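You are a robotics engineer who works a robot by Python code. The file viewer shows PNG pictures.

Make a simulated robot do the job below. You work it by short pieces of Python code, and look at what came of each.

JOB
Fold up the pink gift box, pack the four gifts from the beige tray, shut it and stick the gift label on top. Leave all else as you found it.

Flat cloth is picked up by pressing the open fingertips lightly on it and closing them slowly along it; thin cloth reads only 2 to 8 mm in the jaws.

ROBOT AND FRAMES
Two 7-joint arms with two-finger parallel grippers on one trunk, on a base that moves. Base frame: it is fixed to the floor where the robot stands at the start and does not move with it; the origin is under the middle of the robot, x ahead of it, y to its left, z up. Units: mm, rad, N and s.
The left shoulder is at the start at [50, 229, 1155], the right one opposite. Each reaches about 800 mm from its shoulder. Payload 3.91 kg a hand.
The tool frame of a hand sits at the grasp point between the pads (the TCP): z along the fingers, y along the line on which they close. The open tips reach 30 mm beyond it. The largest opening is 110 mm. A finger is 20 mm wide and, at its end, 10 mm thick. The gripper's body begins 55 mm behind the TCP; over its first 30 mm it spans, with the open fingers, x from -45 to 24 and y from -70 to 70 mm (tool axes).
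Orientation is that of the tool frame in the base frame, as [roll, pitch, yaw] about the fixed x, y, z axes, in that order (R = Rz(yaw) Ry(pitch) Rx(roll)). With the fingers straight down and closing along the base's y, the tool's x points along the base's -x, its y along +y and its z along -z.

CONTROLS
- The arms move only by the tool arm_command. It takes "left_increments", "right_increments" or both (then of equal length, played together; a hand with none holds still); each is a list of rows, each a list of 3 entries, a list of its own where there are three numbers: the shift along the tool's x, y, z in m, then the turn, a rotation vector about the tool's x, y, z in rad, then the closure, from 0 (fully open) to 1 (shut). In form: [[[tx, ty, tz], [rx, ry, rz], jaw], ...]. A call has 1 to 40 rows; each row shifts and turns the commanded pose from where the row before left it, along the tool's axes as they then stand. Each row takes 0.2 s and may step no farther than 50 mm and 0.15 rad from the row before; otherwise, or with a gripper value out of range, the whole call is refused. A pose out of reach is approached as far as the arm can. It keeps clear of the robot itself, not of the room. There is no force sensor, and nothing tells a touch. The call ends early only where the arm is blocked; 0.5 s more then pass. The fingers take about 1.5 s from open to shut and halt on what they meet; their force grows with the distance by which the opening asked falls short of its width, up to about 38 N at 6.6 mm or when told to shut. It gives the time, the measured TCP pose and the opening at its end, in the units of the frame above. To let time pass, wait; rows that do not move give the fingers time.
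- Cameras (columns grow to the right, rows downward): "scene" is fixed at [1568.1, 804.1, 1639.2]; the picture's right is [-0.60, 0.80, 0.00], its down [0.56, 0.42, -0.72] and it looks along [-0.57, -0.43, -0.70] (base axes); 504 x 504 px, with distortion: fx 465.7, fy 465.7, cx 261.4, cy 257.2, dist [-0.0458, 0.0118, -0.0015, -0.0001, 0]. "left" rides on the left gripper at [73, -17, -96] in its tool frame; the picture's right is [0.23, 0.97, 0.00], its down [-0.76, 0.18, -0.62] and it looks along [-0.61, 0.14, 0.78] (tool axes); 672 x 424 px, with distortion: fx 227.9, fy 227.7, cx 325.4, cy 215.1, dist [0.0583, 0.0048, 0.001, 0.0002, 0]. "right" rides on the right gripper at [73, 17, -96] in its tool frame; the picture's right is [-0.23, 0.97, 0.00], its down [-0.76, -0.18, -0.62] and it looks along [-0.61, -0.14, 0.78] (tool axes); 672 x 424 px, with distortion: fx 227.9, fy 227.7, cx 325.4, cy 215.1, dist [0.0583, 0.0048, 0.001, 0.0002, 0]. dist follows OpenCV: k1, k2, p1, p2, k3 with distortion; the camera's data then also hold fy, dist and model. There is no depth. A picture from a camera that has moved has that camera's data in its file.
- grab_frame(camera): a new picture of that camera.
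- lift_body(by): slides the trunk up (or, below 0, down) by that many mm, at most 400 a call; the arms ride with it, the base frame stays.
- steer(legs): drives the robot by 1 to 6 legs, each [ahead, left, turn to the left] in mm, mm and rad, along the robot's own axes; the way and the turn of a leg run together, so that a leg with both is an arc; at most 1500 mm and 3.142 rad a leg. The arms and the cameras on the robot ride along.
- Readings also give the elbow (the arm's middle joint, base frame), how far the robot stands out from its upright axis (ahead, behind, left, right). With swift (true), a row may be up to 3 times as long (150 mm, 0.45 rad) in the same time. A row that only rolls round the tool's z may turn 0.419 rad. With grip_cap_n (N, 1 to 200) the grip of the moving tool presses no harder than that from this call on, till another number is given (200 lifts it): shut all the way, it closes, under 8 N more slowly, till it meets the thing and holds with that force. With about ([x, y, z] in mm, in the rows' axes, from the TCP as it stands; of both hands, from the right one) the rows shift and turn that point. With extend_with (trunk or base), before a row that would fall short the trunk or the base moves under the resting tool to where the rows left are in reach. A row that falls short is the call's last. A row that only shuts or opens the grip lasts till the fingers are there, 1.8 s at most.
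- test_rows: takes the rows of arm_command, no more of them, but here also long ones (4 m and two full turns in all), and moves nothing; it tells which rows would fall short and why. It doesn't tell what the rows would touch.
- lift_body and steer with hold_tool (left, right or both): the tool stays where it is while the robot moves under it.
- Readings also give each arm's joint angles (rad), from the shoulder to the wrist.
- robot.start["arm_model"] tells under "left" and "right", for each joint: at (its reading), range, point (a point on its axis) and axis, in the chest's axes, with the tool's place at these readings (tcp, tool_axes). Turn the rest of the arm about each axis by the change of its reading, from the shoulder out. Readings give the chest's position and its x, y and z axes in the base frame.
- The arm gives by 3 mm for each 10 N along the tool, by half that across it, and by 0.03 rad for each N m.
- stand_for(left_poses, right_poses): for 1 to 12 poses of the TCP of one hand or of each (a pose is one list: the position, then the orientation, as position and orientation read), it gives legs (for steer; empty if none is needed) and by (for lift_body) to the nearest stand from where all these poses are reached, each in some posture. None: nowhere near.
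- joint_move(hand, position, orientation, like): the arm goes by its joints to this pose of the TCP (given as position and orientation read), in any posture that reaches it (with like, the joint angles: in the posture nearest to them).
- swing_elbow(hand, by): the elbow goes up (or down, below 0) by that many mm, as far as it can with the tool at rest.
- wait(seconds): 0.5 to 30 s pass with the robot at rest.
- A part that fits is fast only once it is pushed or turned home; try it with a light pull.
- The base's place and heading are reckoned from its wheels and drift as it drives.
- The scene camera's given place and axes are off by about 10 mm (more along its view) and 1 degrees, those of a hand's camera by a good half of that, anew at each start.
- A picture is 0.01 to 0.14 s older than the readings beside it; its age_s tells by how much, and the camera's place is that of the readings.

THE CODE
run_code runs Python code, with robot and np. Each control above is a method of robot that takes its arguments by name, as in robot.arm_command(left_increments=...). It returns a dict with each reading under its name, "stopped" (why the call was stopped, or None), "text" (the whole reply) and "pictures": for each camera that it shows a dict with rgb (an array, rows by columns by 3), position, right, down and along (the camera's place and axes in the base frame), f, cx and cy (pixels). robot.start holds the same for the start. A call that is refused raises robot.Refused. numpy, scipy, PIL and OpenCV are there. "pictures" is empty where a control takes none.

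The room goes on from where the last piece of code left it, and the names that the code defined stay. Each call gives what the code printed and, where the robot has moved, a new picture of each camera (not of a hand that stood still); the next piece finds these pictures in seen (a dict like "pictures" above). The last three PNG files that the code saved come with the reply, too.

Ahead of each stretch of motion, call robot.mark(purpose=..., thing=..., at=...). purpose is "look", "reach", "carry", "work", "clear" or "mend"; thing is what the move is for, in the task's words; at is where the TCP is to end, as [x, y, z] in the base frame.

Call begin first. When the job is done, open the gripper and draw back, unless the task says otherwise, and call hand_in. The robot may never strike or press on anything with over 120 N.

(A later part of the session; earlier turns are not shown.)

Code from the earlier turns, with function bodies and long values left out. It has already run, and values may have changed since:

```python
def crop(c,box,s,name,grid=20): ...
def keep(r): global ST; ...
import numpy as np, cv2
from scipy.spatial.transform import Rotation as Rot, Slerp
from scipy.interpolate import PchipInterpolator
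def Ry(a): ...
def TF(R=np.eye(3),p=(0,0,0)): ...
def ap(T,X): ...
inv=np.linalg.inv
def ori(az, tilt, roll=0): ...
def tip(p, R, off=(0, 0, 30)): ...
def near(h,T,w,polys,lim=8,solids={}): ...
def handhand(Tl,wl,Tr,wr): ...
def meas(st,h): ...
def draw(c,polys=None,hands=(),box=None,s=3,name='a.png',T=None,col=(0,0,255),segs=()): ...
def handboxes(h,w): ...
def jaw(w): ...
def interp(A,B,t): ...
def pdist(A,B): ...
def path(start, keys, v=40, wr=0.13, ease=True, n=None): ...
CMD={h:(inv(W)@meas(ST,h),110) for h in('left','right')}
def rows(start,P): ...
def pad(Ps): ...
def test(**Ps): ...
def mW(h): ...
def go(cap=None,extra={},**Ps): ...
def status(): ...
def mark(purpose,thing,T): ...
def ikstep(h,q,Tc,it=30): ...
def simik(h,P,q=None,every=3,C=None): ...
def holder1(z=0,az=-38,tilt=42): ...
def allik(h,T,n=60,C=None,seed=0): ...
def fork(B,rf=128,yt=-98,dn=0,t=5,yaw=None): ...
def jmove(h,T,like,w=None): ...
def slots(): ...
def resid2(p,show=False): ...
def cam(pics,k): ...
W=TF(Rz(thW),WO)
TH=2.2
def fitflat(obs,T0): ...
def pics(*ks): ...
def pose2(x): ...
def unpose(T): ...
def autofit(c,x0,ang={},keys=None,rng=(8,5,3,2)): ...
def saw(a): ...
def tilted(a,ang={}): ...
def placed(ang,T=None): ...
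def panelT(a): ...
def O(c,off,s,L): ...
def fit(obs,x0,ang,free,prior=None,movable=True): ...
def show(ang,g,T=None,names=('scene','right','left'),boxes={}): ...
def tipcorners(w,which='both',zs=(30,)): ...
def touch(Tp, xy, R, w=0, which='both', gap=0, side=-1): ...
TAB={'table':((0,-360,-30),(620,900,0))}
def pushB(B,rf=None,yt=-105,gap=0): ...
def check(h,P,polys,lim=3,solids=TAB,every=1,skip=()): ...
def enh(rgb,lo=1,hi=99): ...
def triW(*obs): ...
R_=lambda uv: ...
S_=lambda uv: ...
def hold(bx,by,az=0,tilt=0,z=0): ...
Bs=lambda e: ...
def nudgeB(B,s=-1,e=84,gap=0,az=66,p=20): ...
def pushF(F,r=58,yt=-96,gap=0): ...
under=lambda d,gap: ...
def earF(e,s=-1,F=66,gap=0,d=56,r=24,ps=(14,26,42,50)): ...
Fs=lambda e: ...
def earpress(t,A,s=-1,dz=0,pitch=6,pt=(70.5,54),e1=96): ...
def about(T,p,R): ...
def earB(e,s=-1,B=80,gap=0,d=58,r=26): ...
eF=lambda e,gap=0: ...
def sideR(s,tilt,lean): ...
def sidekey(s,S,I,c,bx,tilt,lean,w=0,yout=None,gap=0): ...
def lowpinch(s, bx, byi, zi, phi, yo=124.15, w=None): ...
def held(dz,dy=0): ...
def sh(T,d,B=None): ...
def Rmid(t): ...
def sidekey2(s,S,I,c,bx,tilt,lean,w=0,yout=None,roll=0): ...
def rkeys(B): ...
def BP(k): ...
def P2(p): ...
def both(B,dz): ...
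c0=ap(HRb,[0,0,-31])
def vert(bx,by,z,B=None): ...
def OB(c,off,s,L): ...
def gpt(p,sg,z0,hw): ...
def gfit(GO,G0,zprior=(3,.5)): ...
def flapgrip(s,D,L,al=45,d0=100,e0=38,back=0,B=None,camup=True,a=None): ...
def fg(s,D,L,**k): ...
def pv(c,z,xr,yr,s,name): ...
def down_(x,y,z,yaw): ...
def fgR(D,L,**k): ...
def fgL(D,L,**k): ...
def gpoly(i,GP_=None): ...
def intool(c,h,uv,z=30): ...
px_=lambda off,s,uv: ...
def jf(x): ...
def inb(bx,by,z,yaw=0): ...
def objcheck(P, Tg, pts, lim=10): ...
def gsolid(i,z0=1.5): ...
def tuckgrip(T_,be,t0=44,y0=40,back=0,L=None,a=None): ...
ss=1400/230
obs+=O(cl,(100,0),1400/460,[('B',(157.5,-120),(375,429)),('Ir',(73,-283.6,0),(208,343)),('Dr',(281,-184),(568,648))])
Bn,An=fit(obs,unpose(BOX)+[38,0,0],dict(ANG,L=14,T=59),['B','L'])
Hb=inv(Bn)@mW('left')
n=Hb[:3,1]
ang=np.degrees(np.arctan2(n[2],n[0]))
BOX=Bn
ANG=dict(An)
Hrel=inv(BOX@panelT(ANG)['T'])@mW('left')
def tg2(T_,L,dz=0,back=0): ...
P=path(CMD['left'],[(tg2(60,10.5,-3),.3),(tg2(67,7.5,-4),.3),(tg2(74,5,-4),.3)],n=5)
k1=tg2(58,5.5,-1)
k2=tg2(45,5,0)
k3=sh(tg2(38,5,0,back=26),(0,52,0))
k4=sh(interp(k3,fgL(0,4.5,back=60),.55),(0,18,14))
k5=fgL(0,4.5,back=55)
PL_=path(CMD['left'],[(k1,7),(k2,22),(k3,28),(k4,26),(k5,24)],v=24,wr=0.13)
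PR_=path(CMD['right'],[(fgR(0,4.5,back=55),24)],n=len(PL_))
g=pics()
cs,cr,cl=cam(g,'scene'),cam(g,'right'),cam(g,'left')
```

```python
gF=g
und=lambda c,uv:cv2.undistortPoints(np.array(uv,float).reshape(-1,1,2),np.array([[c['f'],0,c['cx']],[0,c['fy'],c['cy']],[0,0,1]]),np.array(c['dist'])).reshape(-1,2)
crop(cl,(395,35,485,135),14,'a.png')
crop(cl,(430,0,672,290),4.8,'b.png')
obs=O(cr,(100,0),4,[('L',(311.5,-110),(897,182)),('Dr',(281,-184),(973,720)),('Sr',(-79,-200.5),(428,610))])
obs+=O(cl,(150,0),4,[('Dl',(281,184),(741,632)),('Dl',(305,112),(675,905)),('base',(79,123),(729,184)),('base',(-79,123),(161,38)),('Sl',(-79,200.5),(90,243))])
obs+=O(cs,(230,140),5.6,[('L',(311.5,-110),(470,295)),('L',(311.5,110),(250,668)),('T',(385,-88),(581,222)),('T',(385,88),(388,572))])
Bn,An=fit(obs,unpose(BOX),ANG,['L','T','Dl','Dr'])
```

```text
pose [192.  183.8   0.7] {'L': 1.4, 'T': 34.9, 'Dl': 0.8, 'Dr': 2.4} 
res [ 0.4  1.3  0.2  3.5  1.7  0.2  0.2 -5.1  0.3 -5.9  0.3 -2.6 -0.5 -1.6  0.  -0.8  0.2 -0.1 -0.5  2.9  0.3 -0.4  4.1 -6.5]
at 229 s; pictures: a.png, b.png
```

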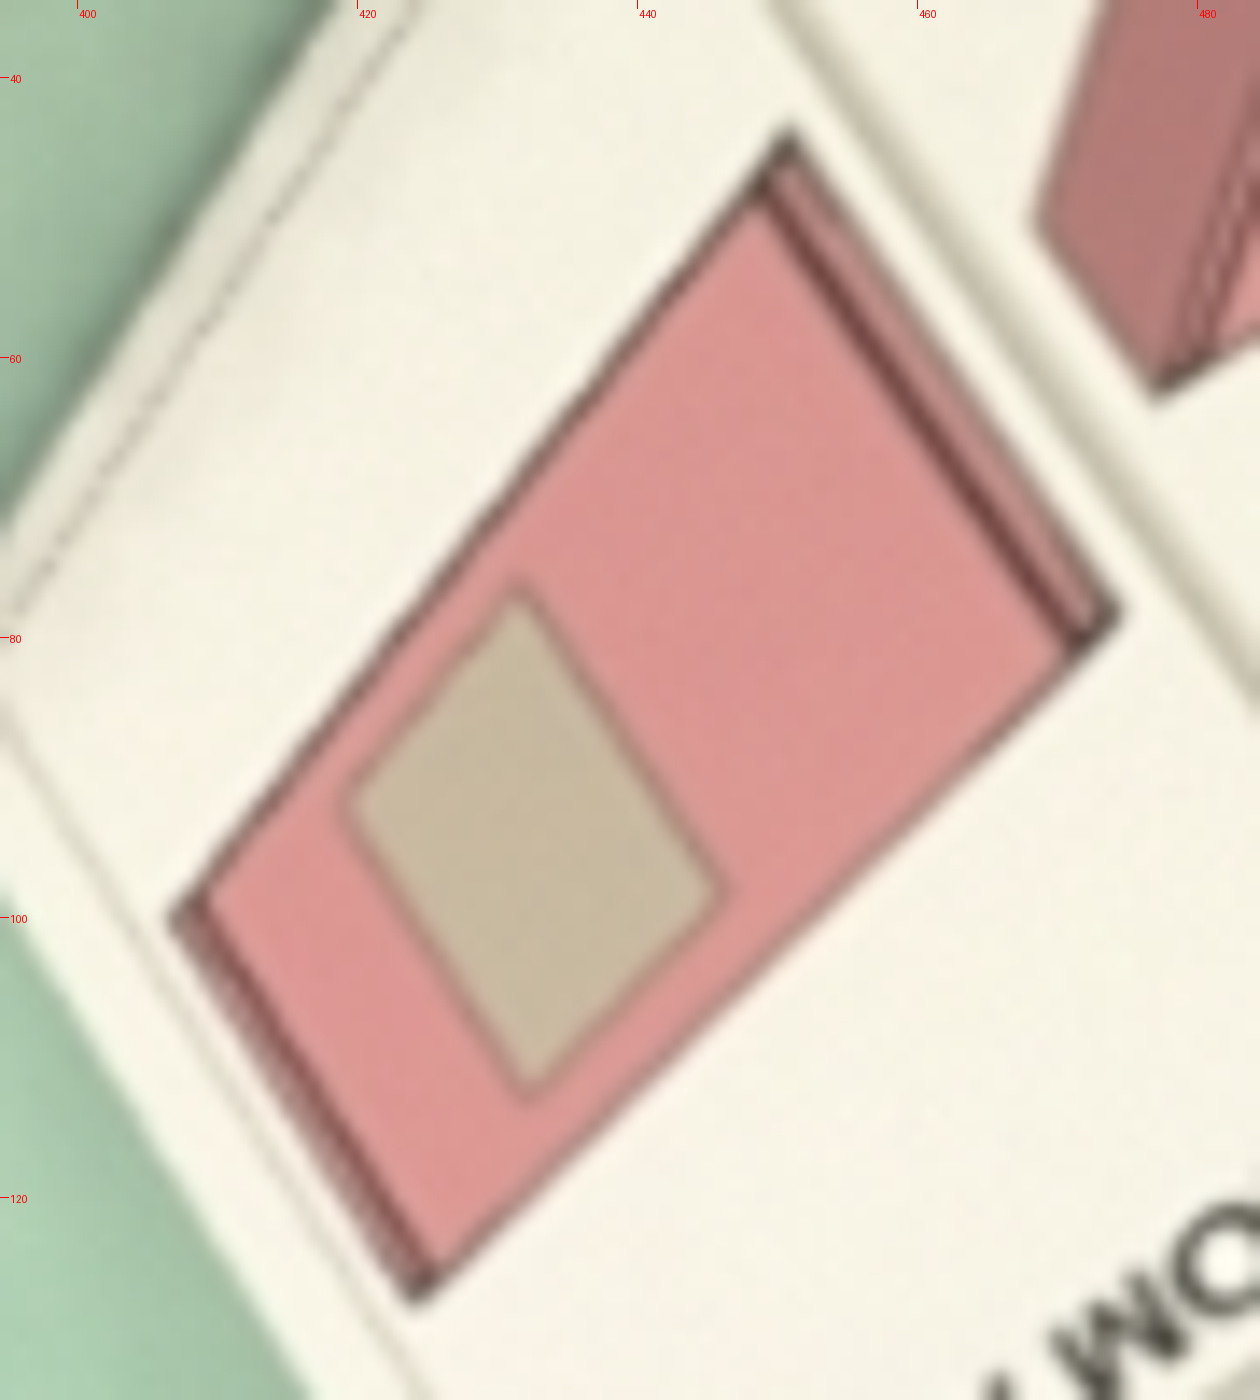

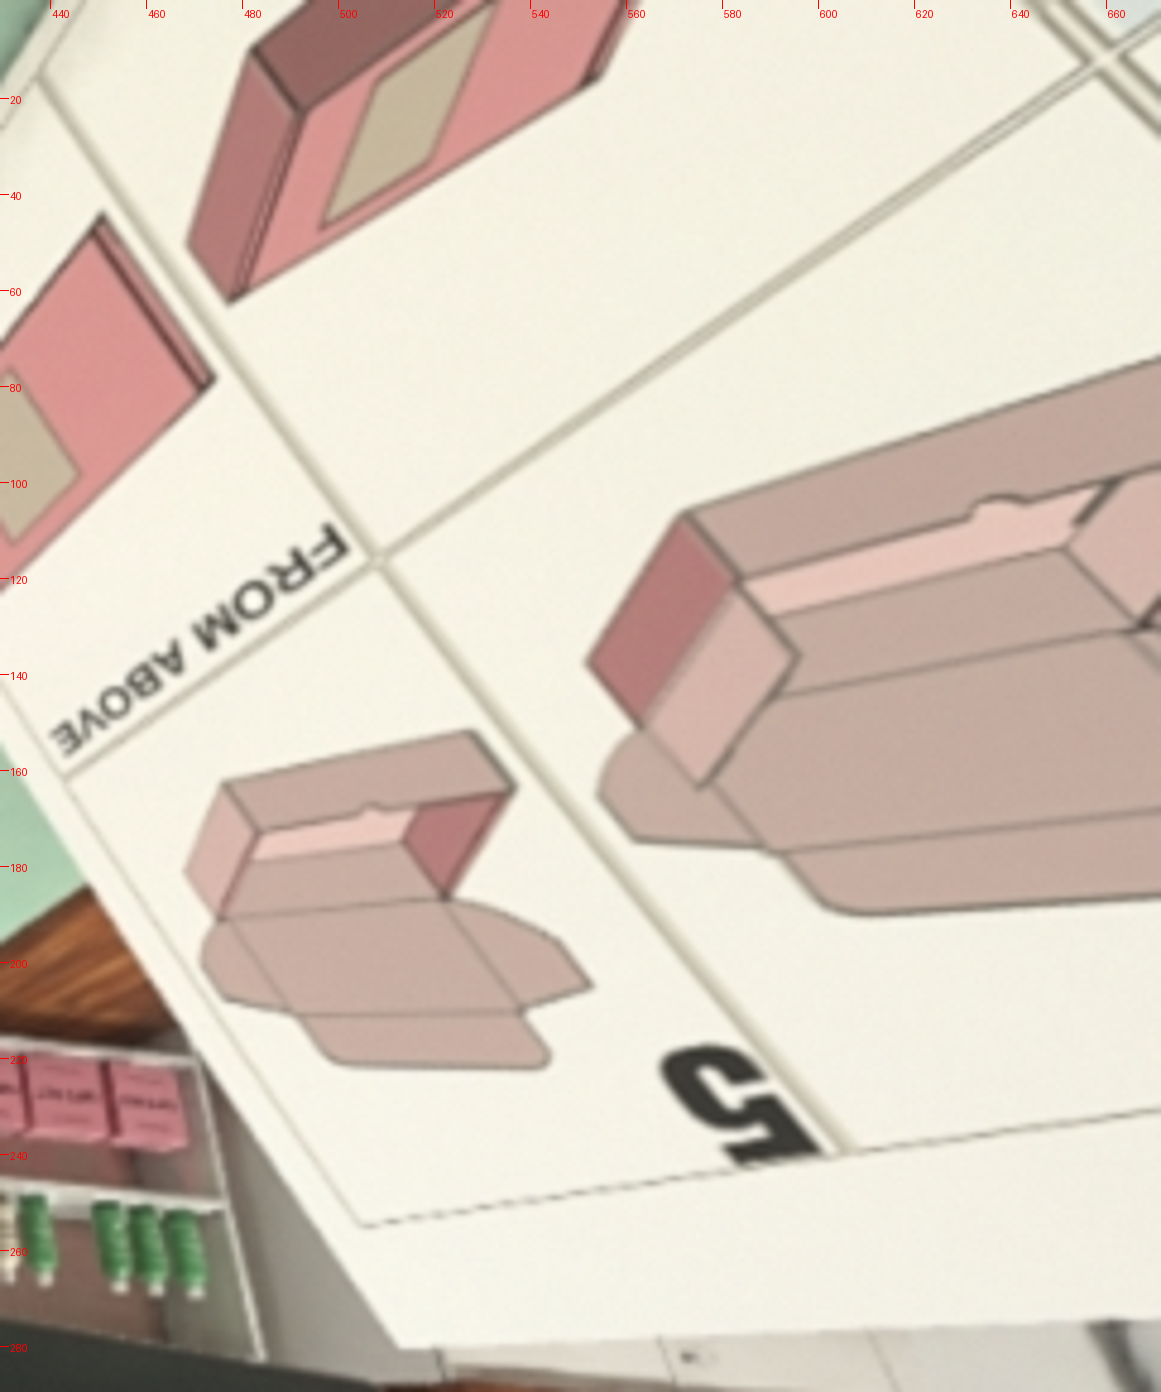

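```python
pp=lambda L:und(cl,[px_((395,35),14,u) for u in L])
Hm=cv2.getPerspectiveTransform(pp([(790,132),(1117,612),(415,1298),(175,915)]).astype('f4'),np.array([[-80,124],[80,124],[80,-124],[-80,-124]],'f4'))
Lq=cv2.perspectiveTransform(pp([(520,582),(723,890),(527,1096),(347,800)]).reshape(-1,1,2).astype('f4'),Hm).reshape(-1,2);print(Lq,Lq.mean(0))
print(cv2.perspectiveTransform(pp([(762,187),(1078,642),(432,1277),(200,897)]).reshape(-1,1,2).astype('f4'),Hm).reshape(-1,2))
# the same from the start scene picture
crop(c0 if isinstance(c0,dict) else robot.start['pictures']['scene'],(165,285,240,355),18,'a.png')
```

```text
[[-58.1  16.6]
 [ 56.4  17. ]
 [ 57.9 -59.3]
 [-56.9 -57. ]] [ -0.2 -20.7]
[[ -76.4  113.1]
 [  78.4  114.3]
 [  78.9 -115.4]
 [ -76.8 -113.4]]
at 229 s; pictures: a.png
```

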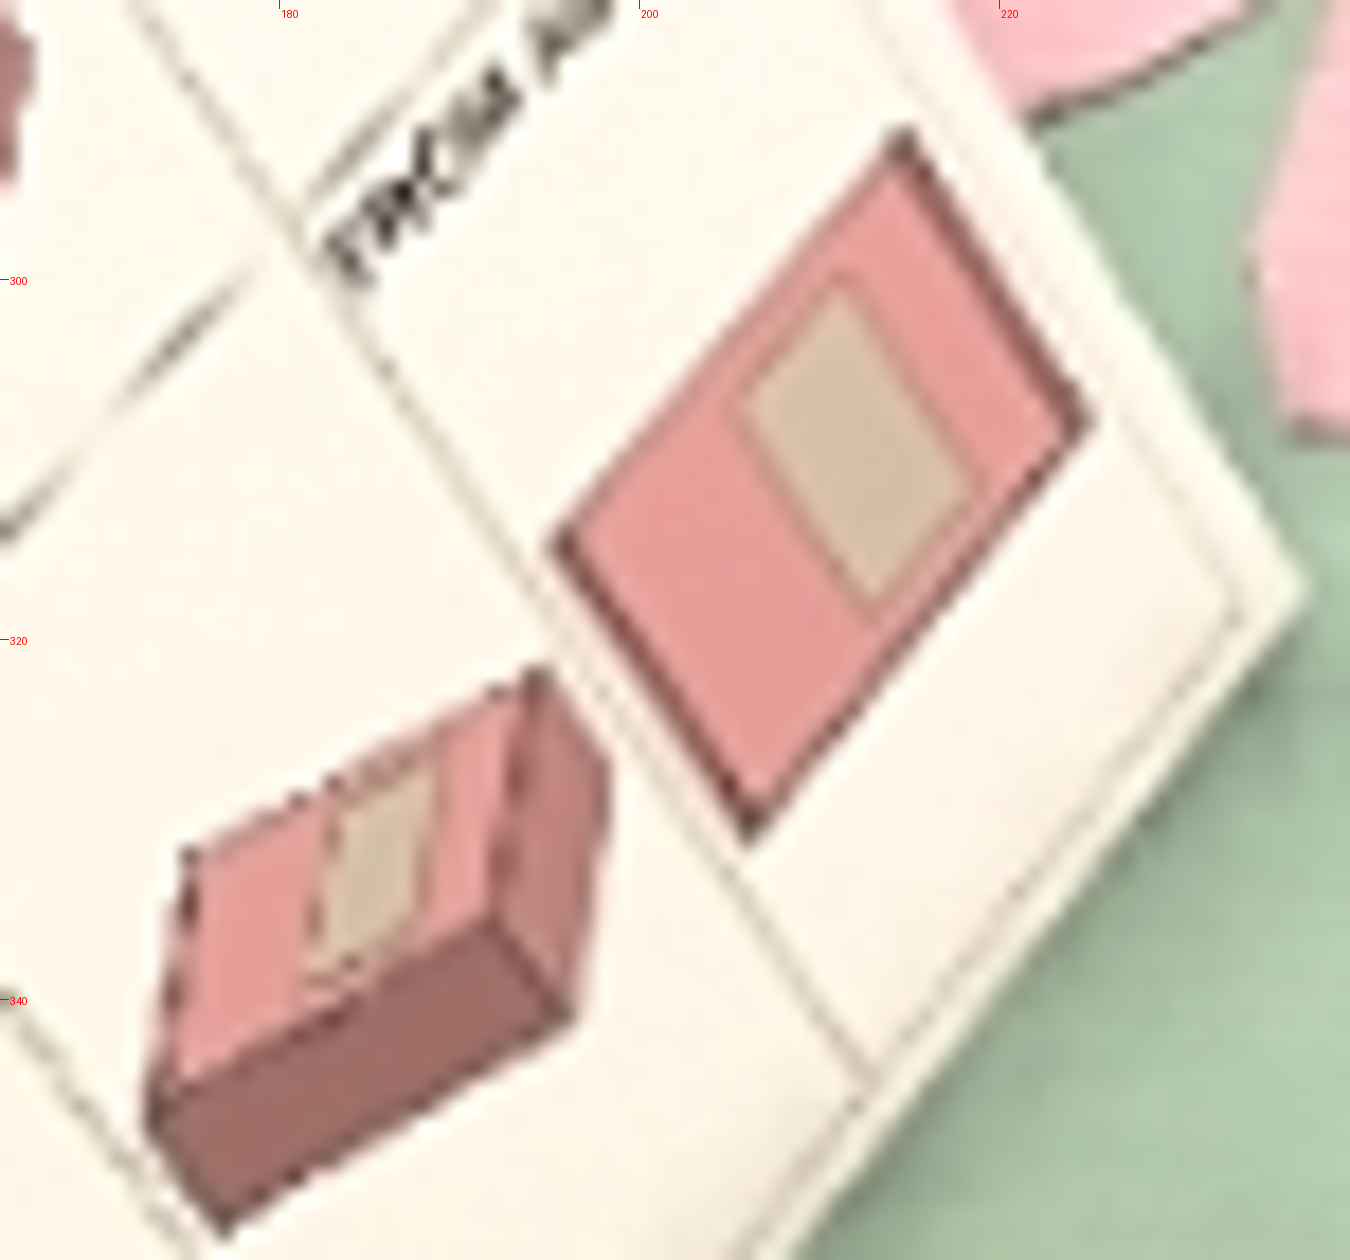

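```python
BOX=pose2([191.2,182.2,0.1]);ANG.update(L=1.0,B=90,T=35,Dl=0,Dr=0)
FK=[(0,1,0),(30,1,-1),(60,2,-2),(85,4,-2),(94,10,-2),(94,22,-2),(93,33,-2),(92,43,-2)]
offL=np.array([0,1.5,0]);offR=np.array([1,1.3,-.3])
KLf=[(sh(fgL(D,L),offL+[0,0,dz]),0) for D,L,dz in FK];KRf=[(sh(fgR(D,L),offR+[0,0,dz]),0) for D,L,dz in FK]
def sync(KA,KB,ns):
    A=[];B=[]
    def spl(K,u):
        ts=np.arange(len(K));p=PchipInterpolator(ts,np.array([k[0][:3,3] for k in K]));r=Slerp(ts,Rot.from_matrix([k[0][:3,:3] for k in K]))
        return [(TF(r(t).as_matrix(),p(t)),float(np.interp(t,ts,[k[1] for k in K]))) for t in u]
    u=np.concatenate([i+np.arange(1,n+1)/n for i,n in enumerate(ns)]);return spl(KA,u),spl(KB,u)
def flaprows(seq):
    return [(sh(fgL(D,L),offL+[0,0,dz]),0) for D,L,dz in seq],[(sh(fgR(D,L),offR+[0,0,dz]),0) for D,L,dz in seq]
Ds=[2,7,14,21,28,35,42,49,56,63,70,77,83,88,92,94];Ls=[1,1,1,1,1,1,1,1,1.5,2,2.5,3,4,5,7,9]
seq1=[(D,L,-min(2,D/25)) for D,L in zip(Ds,Ls)]
seq2=[(94,12,-2),(94,16,-2),(94,21,-2),(93.5,26,-2),(93,31,-2),(93,36,-2),(92.5,40,-2),(92,43,-2),(92,44,-2)]
inL=path(CMD['left'],[(sh(fgL(0,1,back=34),offL),24),(KLf[0][0],16)],n=6)+[(KLf[0][0],0)]*2
inR=path(CMD['right'],[(sh(fgR(0,1,back=34),offR),24),(KRf[0][0],16)],n=6)+[(KRf[0][0],0)]*2
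A1,B1_=flaprows(seq1);A2,B2_=flaprows(seq2)
test(left=inL+A1+A2,right=inR+B1_+B2_)
simik('left',inL+A1+A2,every=8);simik('right',inR+B1_+B2_,every=4)
for (D,L,dz),(Tl,_),(Tr,_) in list(zip(seq1+seq2,A1+A2,B1_+B2_))[::4]+[(seq2[-1],A2[-1],B2_[-1])]:
    p={k:v for k,v in placed(dict(ANG,L=L,Dl=D,Dr=D)).items() if k not in('Dl','Dr')}
    print(D,L,near('left',Tl,2,p,18,TAB),near('right',Tr,2,p,18,TAB),handhand(Tl,2,Tr,2))
```

```text
every row is in reach
0 [1.52, 0.77, -1.23, 1.34, 1.87, -1.52, -0.98] 0.0 0.0 el [286. 430.  -6.]
8 [1.45, 0.71, -1.27, 1.33, 1.84, -1.44, -0.94] 0.0 0.0 el [296. 418. -23.]
16 [1.5, 0.87, -1.39, 1.95, 1.3, -1.23, 0.51] 0.0 0.0 el [265. 453. -12.]
24 [1.49, 0.64, -1.51, 2.15, 0.79, -1.6, 1.56] 0.0 0.0 el [310. 398. -20.]
32 [1.25, 0.62, -1.93, 2.31, -0.24, -1.76, 1.86] 0.0 0.0 el [298. 393. -91.]
0 [1.46, 0.71, -1.11, 1.34, -1.4, 1.62, -0.94] 0.0 0.0 el [ 296. -418.  -17.]
4 [1.41, 0.64, -1.14, 1.27, -1.43, 1.58, -0.96] 0.0 0.0 el [ 307. -401.  -32.]
8 [1.4, 0.66, -1.14, 1.3, -1.44, 1.55, -0.91] 0.0 0.0 el [ 305. -404.  -35.]
12 [1.37, 0.79, -1.16, 1.64, -1.58, 1.39, -0.28] 0.0 0.0 el [ 278. -437.  -39.]
16 [1.38, 0.8, -1.22, 1.89, -1.85, 1.39, 0.45] 0.0 0.0 el [ 277. -439.  -36.]
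20 [1.4, 0.67, -1.28, 1.99, -2.1, 1.58, 1.11] 0.0 0.0 el [ 302. -407.  -37.]
24 [1.38, 0.63, -1.36, 2.11, -2.32, 1.66, 1.44] 0.0 0.0 el [ 308. -395.  -46.]
28 [1.43, 0.66, -1.75, 2.33, -2.82, 1.63, 1.77] 0.0 0.0 el [ 304. -404.  -40.]
29 [1.58, 0.59, -2.01, 2.34, -2.86, 1.63, 1.99] 8.9 0.05 el [ 317. -387.   -7.]
30 [1.76, 0.44, -2.28, 2.34, -2.86, 1.64, 2.27] 11.8 0.06 el [ 334. -347.   42.]
31 [1.86, 0.29, -2.45, 2.33, -2.86, 1.66, 2.48] 10.5 0.06 el [ 343. -305.   70.]
32 [1.9, 0.21, -2.51, 2.33, -2.86, 1.66, 2.57] 6.1 0.03 el [ 345. -282.   82.]
2 1 {} {} 295.6
28 1 {} {} 272.8
56 1.5 {} {} 187.4
83 4 {} {'cam:T': 15.1} 106.0
94 12 {'conn:T': 17.6} {'cam:T': 11.4} 69.5
93 31 {} {'cam:T': 12.2} 74.1
92 44 {} {'cam:T': 12.9} 78.8
92 44 {} {'cam:T': 12.9} 78.8
at 229 s; pictures: scene
```

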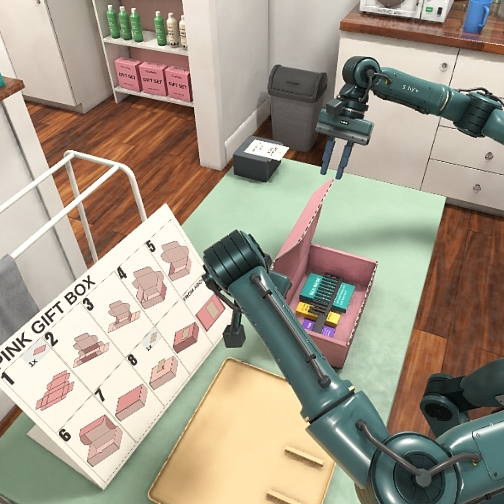

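```python
mark('reach','gift box: dust flaps',KLf[0][0]);go(left=inL,right=inR)
if 1<ST['left_grip_width']<4 and 1<ST['right_grip_width']<4:
    mark('work','gift box: fold the dust flaps in',A1[-1][0]);go(left=A1,right=B1_)
g=pics();cs,cr,cl=cam(g,'scene'),cam(g,'right'),cam(g,'left')
show(dict(ANG,L=9,Dl=94,Dr=94),g,boxes={'scene':(230,140,420,390),'right':(100,0,572,300),'left':(100,0,572,300)})
```

```text
left W [268.1 361.4 204.4] err [ 0.5  0.6 -1.2] rot [ 0.1 -0.1 -0.3] w 2.1 q [1.47, 0.7, -1.28, 1.29, 1.86, -1.45, -0.99]
right W [269.1   8.6 205.7] err [-0.2  0.1 -0.5] rot [ 0.1 -0.1 -0.2] w 2.2 q [1.4, 0.65, -1.14, 1.28, -1.43, 1.57, -0.96]
t 231.8 chest [-294.5  186.1  336. ]
left W [186.1 290.6 191. ] err [-0.1 -0.6 -0.9] rot [ 0.2 -0.5 -0.1] w 2.1 q [1.5, 0.63, -1.49, 2.11, 0.86, -1.6, 1.52]
right W [188.7  74.9 193.6] err [-0.6 -1.   0.8] rot [ 0.1 -0.8 -0.4] w 2.2 q [1.38, 0.61, -1.31, 2.07, -2.27, 1.68, 1.4]
t 235.5 chest [-294.7  185.9  336. ]
at 235 s; pictures: scene, right, left, a.png, b.png, c.png
```

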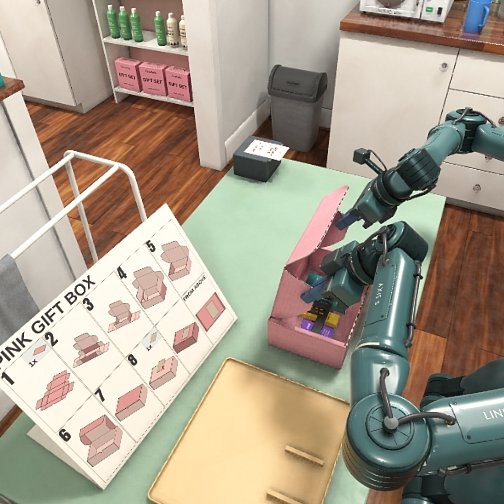

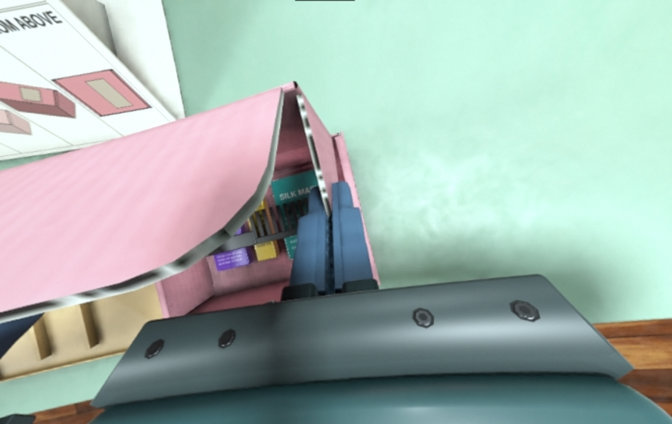

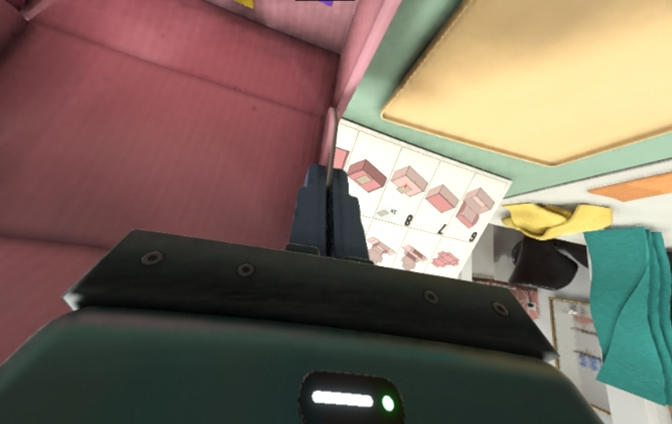

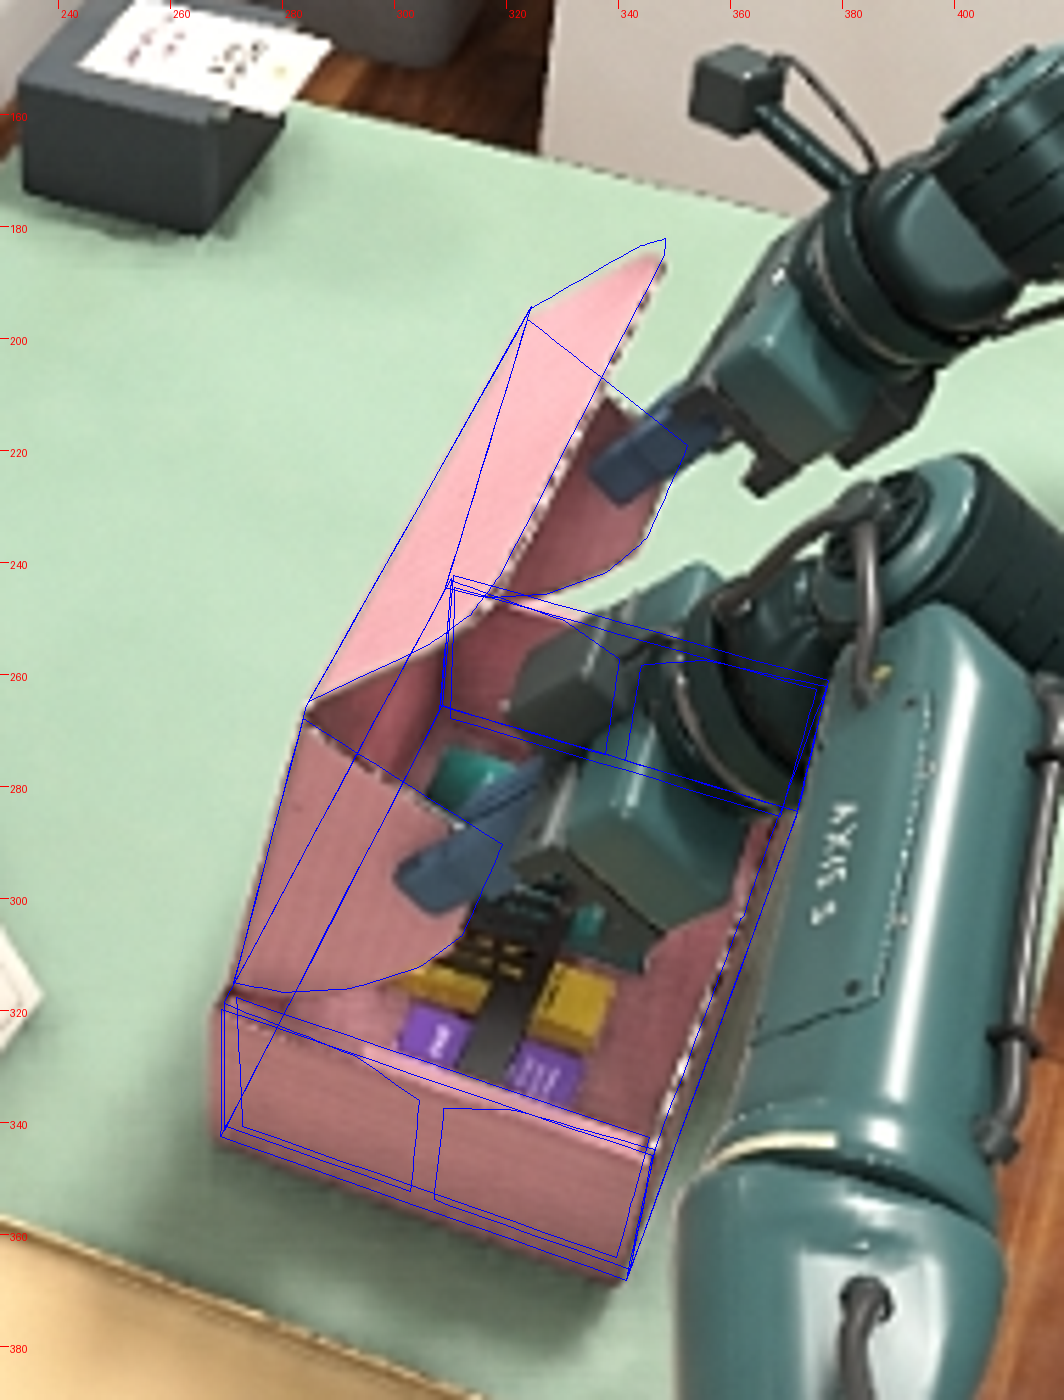

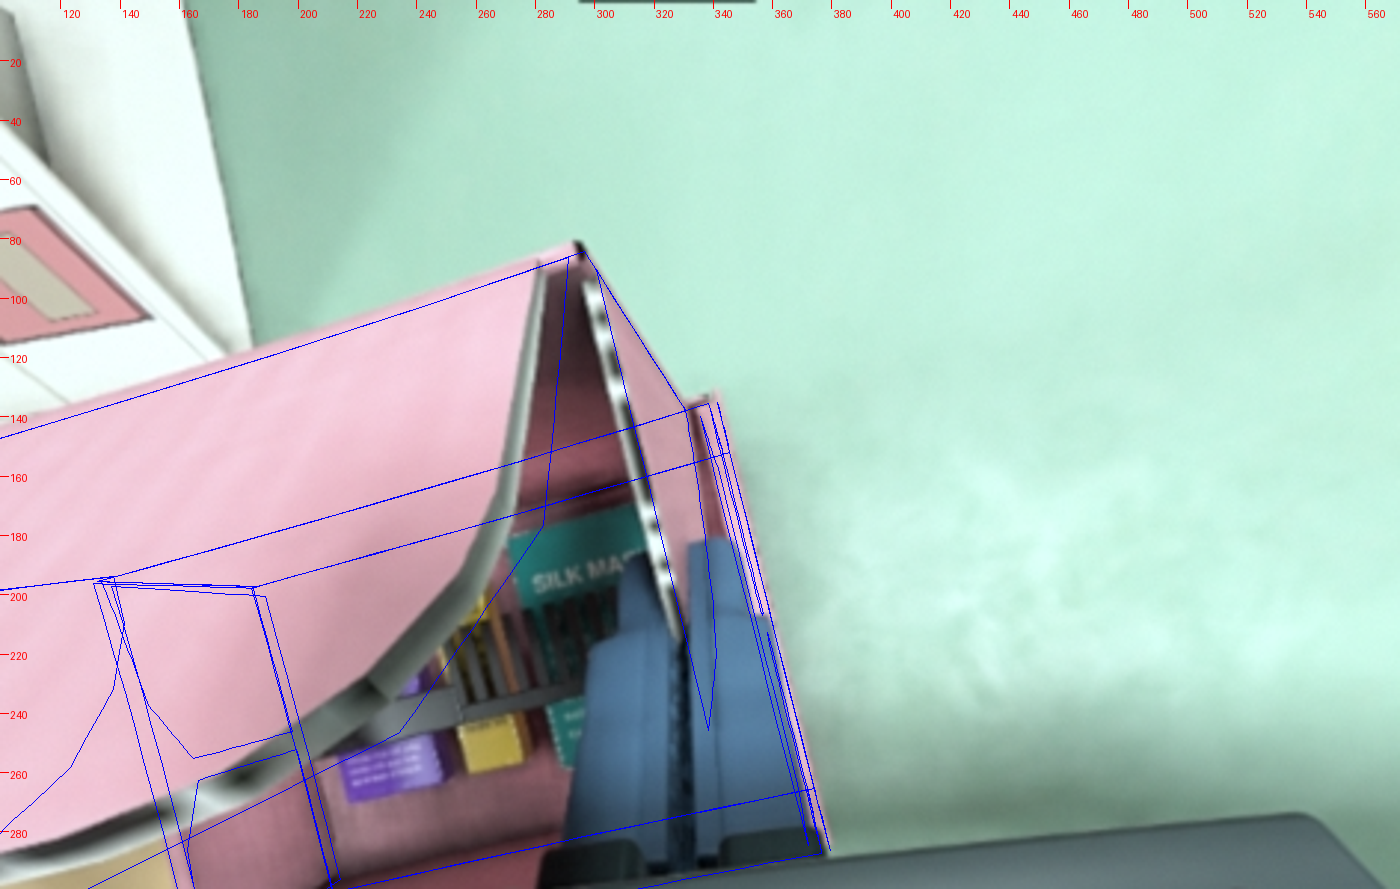

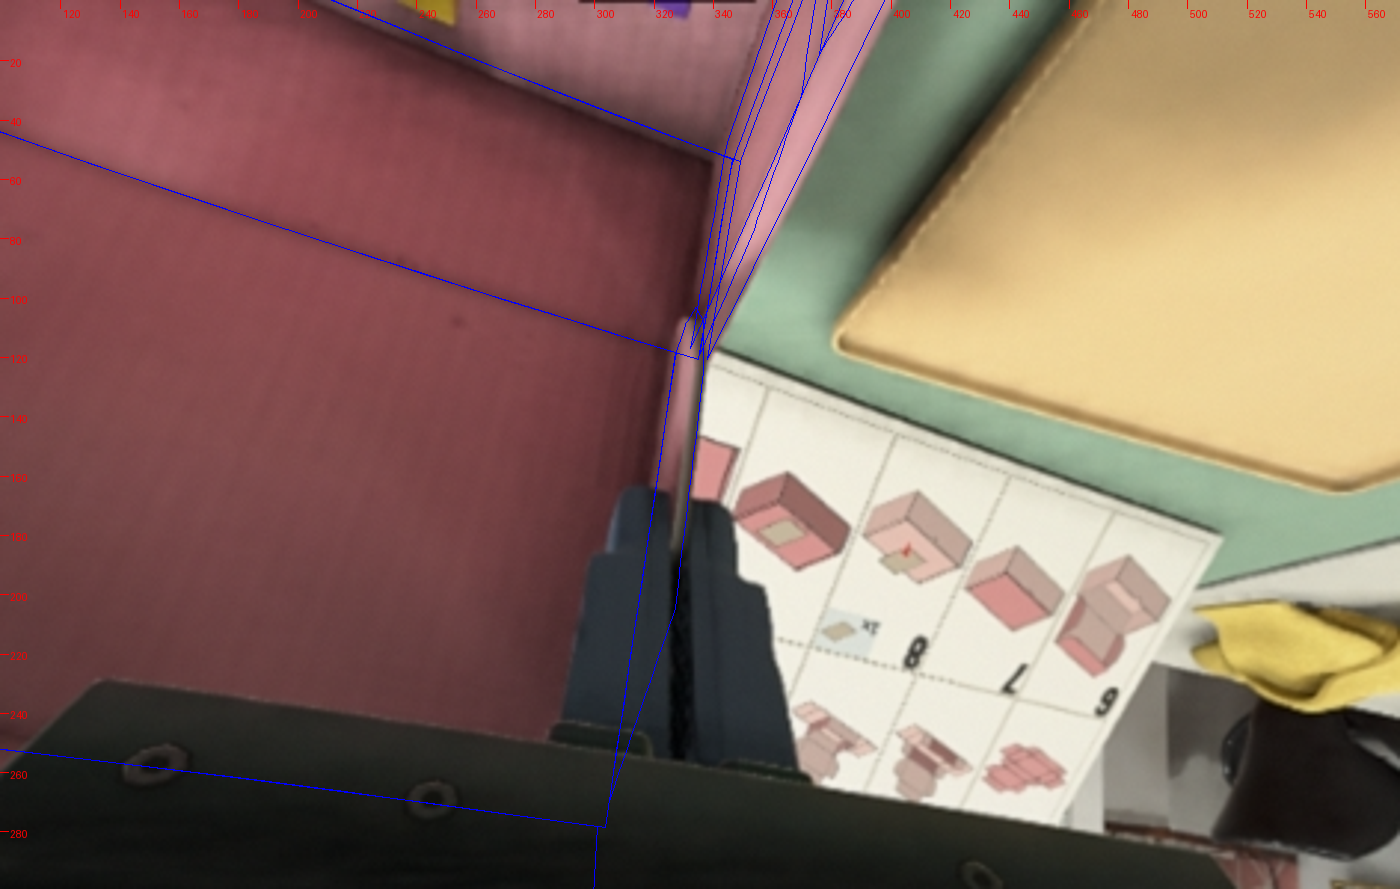

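```python
seq2=[(94,11,-2),(94,15,-2.5),(94,20,-3),(93.5,25,-3),(93.5,30,-3),(93,34,-3),(93,37,-3),(93,39,-3),(93,40,-3)]
A2,B2_=flaprows(seq2);test(left=A2,right=B2_)
mark('work','gift box: draw the lid forward, flaps inside',A2[-1][0]);go(left=A2,right=B2_)
print(ST['right_elbow'],ap(inv(W),ST['right_elbow']),ap(inv(W),ST['left_elbow']))
g=pics();cs,cr,cl=cam(g,'scene'),cam(g,'right'),cam(g,'left')
show(dict(ANG,L=40,Dl=93,Dr=93),g,boxes={'scene':(230,140,420,390),'right':(100,0,572,300),'left':(100,0,572,300)})
```

```text
every row is in reach
left W [140.  292.8 131.1] err [ 0.6  0.6 -0.3] rot [ 0.1 -0.8 -0.1] w 2.1 q [1.29, 0.61, -1.9, 2.32, -0.13, -1.74, 1.87]
right W [141.3  75.2 134.1] err [-0.2  0.5  1.1] rot [ 0.1 -1.  -0.3] w 2.2 q [1.85, 0.34, -2.39, 2.33, -2.88, 1.63, 2.42]
t 237.8 chest [-294.8  186.5  338.1]
[627.7, 586.2, 1225.4] [  41.  -133.2  405.9] [  7.5 575.4 260.4]
at 238 s; pictures: scene, right, left, a.png, b.png, c.png
```

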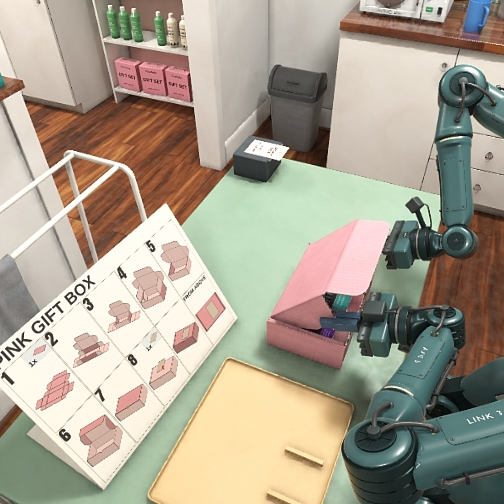

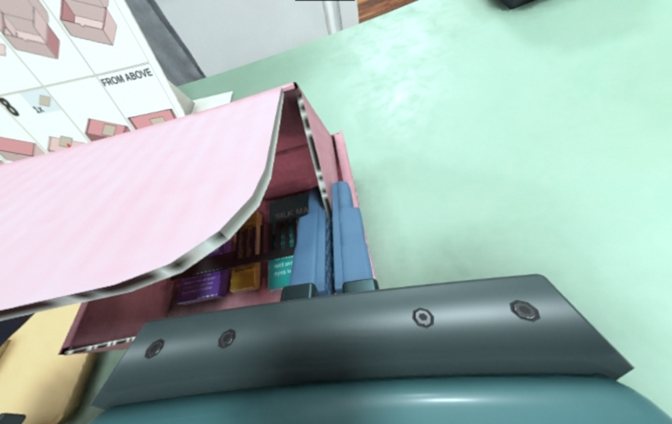

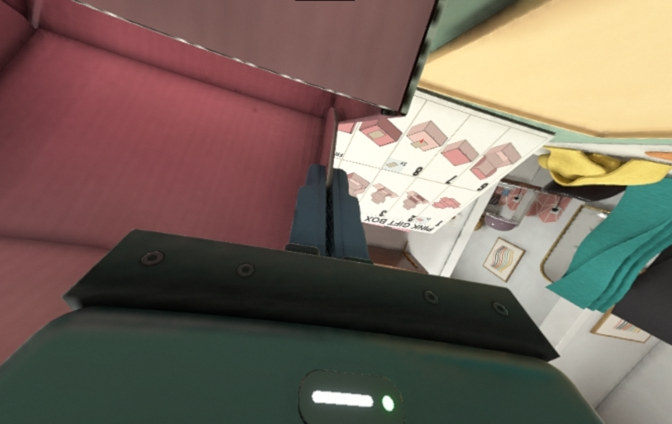

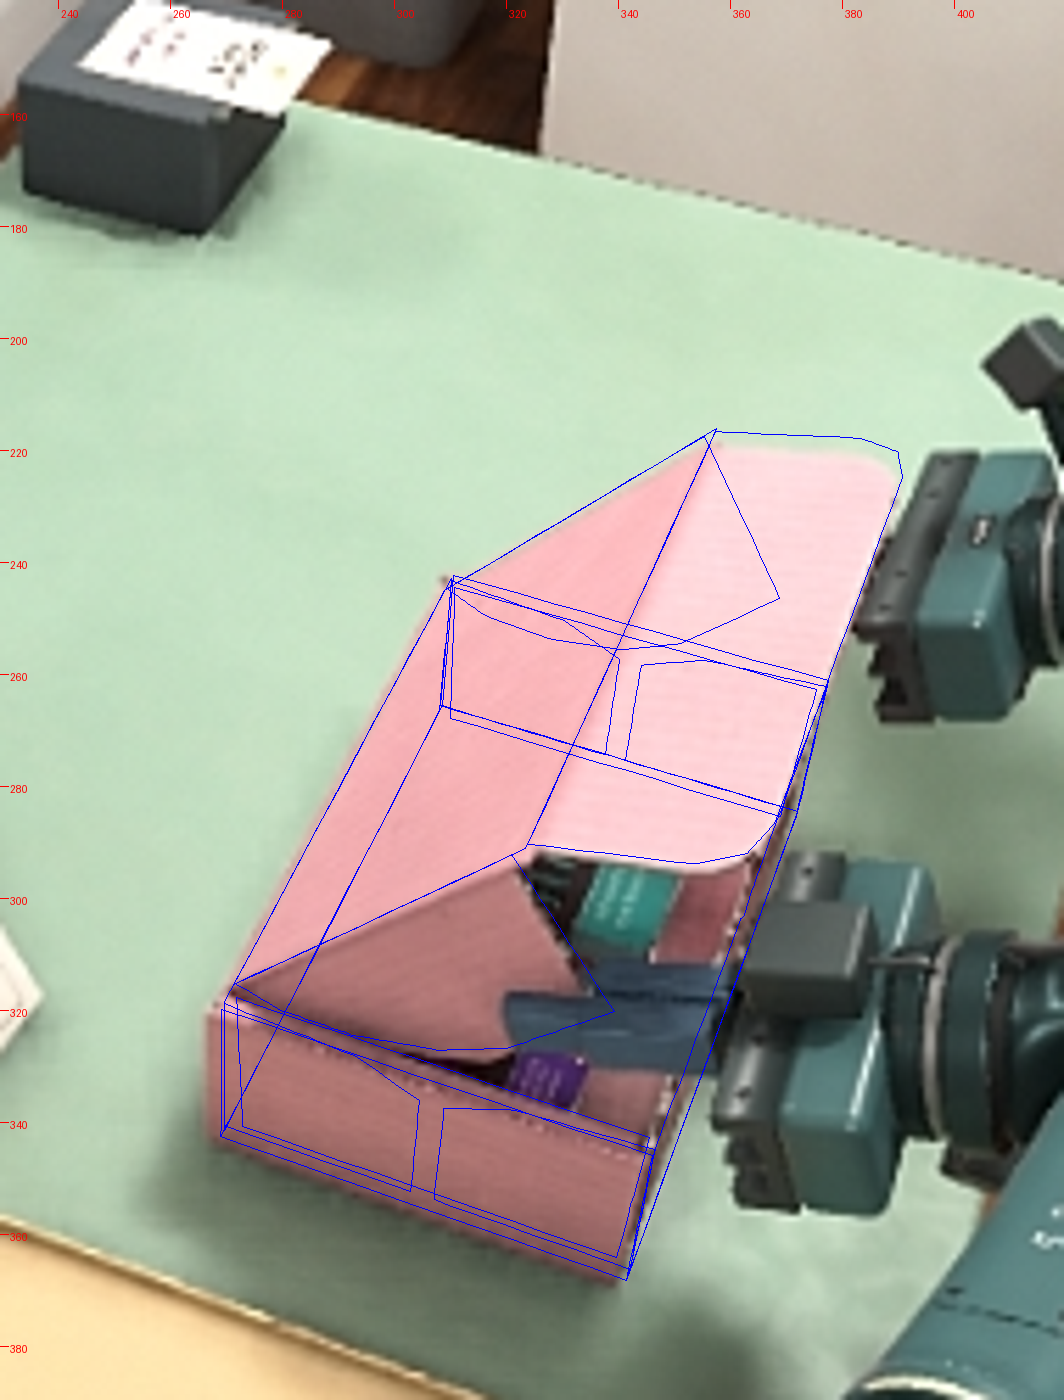

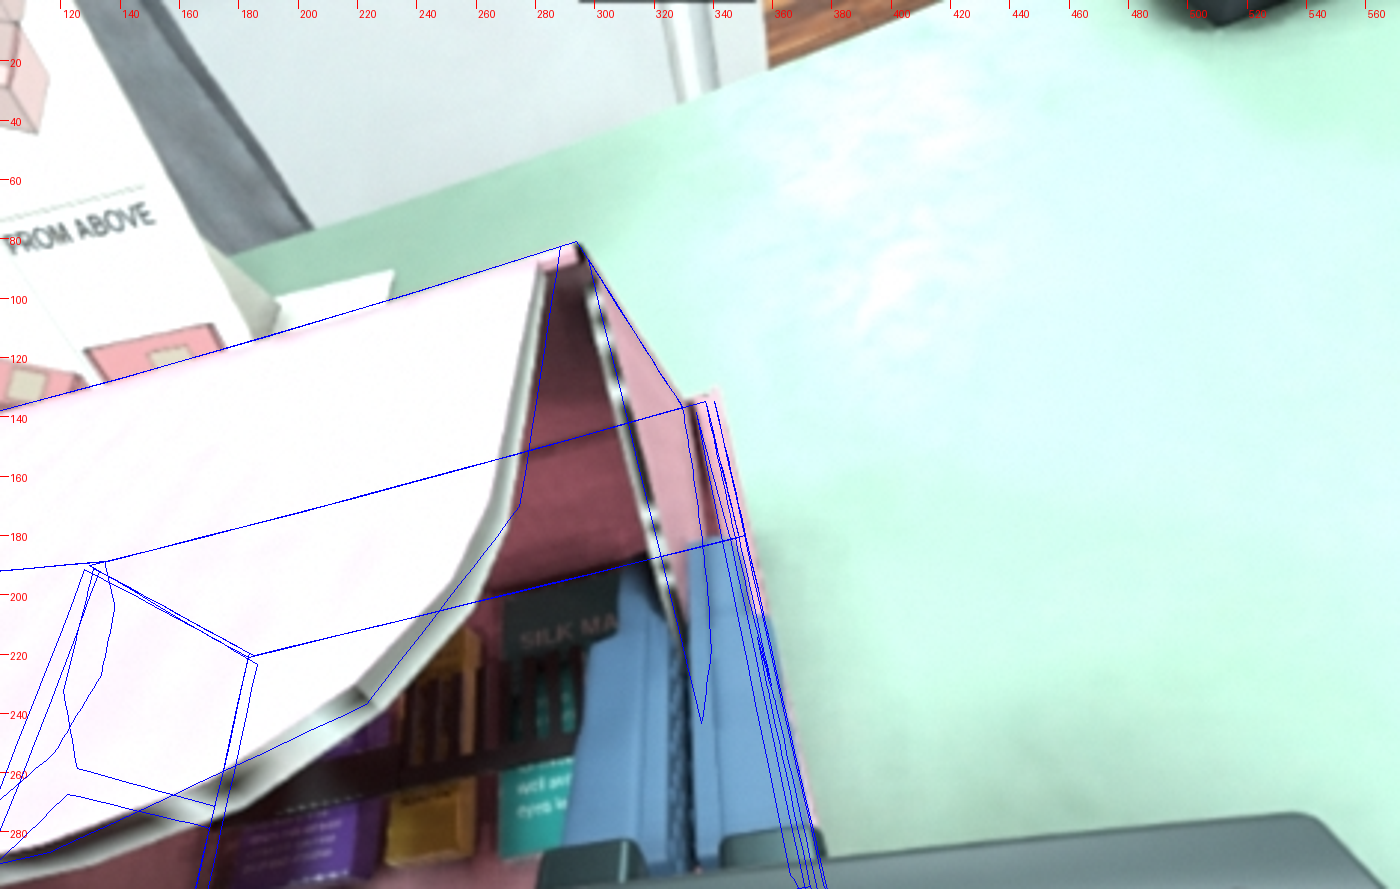

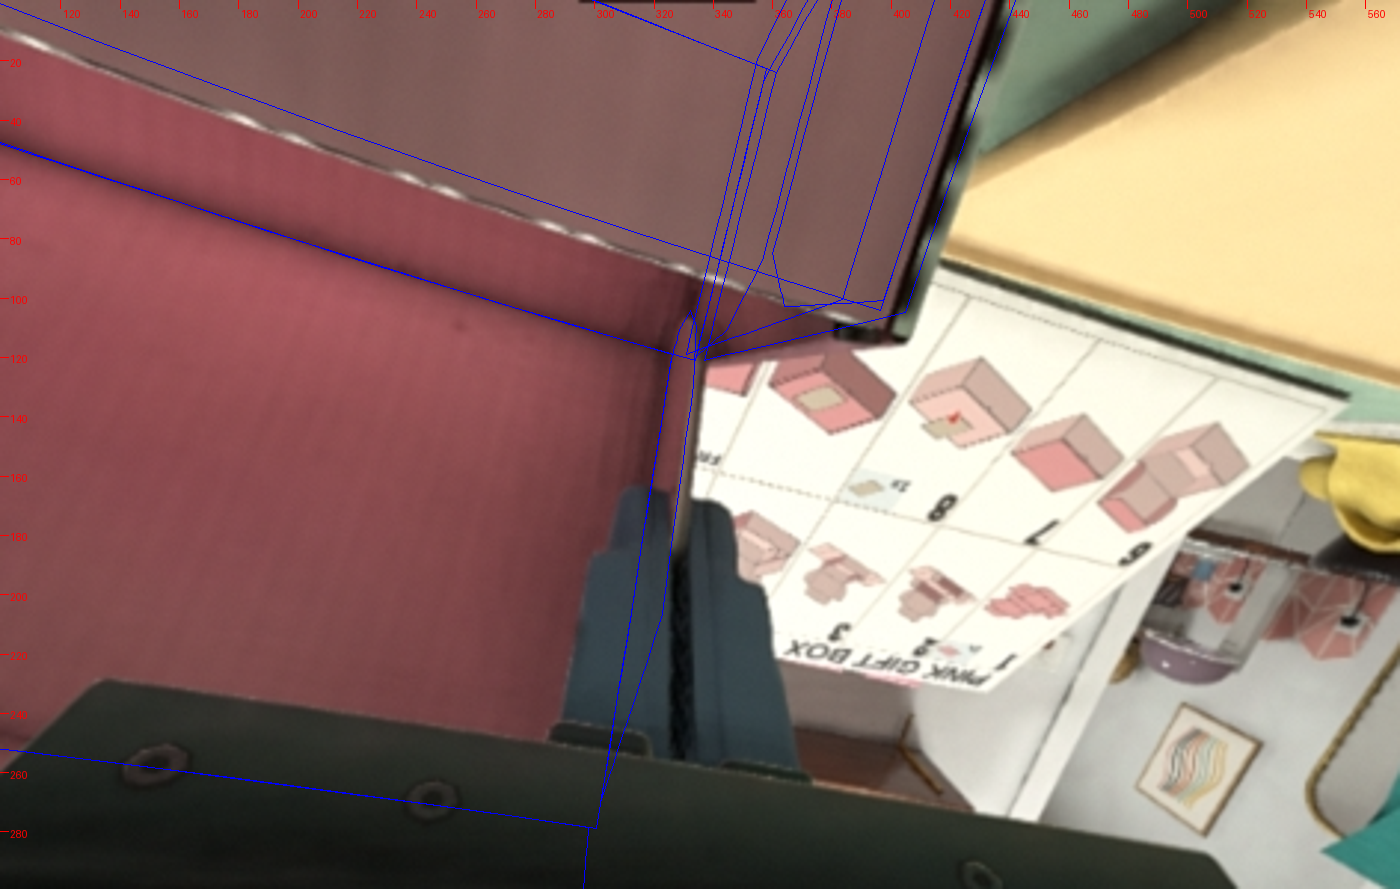

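```python
obs=O(cs,(230,140),5.6,[('base',(79,123),(207,1132)),('base',(-79,123),(612,1287)),('Sl',(79,200.5),(208,1010)),('L',(311.5,110),(533,852)),('L',(311.5,-110),(716,442)),('T',(365,110),(700,872))])
obs+=O(cl,(100,0),1400/472,[('Sl',(-79,200.5),(898,335)),('F',(-157,120),(880,325))])
obs+=O(cr,(100,0),1400/472,[('L',(311.5,-112),(578,245)),('Sr',(79,-200.5),(718,392))])
Bn,An=fit(obs,unpose(BOX),dict(ANG,L=40,Dl=93,Dr=93),['L','T','B'])
BOX=Bn;ANG=An
def vpin(phi,T,a=45,b=45,y0=-35,gap1=0,gap2=0,psi=None,w=None):
    A=dict(ANG);A['L']=phi+90-A['B'];A['T']=T;PT=panelT(A)
    P1=np.ravel(ap(PT['L'],[311.5-a,y0,-gap1]));P2=np.ravel(ap(PT['T'],[311.5+b,y0,-gap2]))
    d=P1-P2
    if psi is None: psi=np.degrees(np.arctan2(d[2],d[0]))+90
    if w is None: w=np.linalg.norm(d)
    R=Ry(-(psi-90))@ori(-90,0,0)
    sgn=np.sign(R[0,1])
    return BOX@tip(P1,R,(0,sgn*w/2,30)),float(w),psi
for phi,T in[(40,35),(50,35),(51,55),(52,75),(53,95),(54,111),(62,111),(68,105)]:
    Tq,w,psi=vpin(phi,T);A=dict(ANG,L=phi+90-ANG['B'],T=T)
    print(phi,T,Tq[:3,3],Tq[:3,2].round(2),round(w,1),round(psi,1),near('right',Tq,w,placed(A),8,TAB),'tip',np.ravel(ap(panelT(A)['T'],[385,0,0]))[[0,2]])
```

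```text
pose [195.4 183.1  -0.2] {'L': 35.3, 'T': 38.3, 'B': 94.3} 
res [ 0.3  0.2  0.1 -1.5  0.  -0.7 -1.  -1.2  0.5 -1.5 -1.1  0.1  0.1 -5.2 -1.6 -2.6 -3.6  0.7 -2.1  0.8]
40 35 [178.8 148.2 212.1] [-0.5  0.  -0.8] 86.5 57.5 {'f+t:L': 1.3, 'f-t:T': 1.5} tip [-96.6 217.4]
50 35 [157.1 148.3 194.6] [-0.4  0.  -0.9] 86.5 67.5 {'f+t:L': 1.3, 'f-t:T': 1.5} tip [-118.   185.9]
51 55 [150.7 148.3 186.3] [-0.2  0.  -1. ] 80.8 78.5 {'f+t:L': 1.4, 'f-t:T': 1.5} tip [-117.5  157.1]
52 75 [147.  148.3 177.7] [-0.  0. -1.] 72.7 89.5 {'f+t:L': 1.5, 'f-t:T': 1.5} tip [-107.6  130.8]
53 95 [145.8 148.3 169.7] [ 0.2 -0.  -1. ] 62.4 100.5 {'f+t:L': 1.5, 'f-t:T': 1.5} tip [-89.8 110.3]
54 111 [145.9 148.3 163.8] [ 0.3 -0.  -0.9] 52.8 109.5 {'f+t:L': 1.5, 'f-t:T': 1.5} tip [-71.6  99.2]
62 111 [135.4 148.3 145.9] [ 0.5 -0.  -0.9] 52.8 117.5 {'f+t:L': 1.5, 'f-t:T': 1.5} tip [-72.9  78.9]
68 105 [128.1 148.4 132.7] [ 0.5 -0.  -0.9] 56.5 120.5 {'f+t:L': 1.5, 'f-t:T': 1.5} tip [-79.7  64.3]
at 238 s; pictures: none, as the robot has not moved
```

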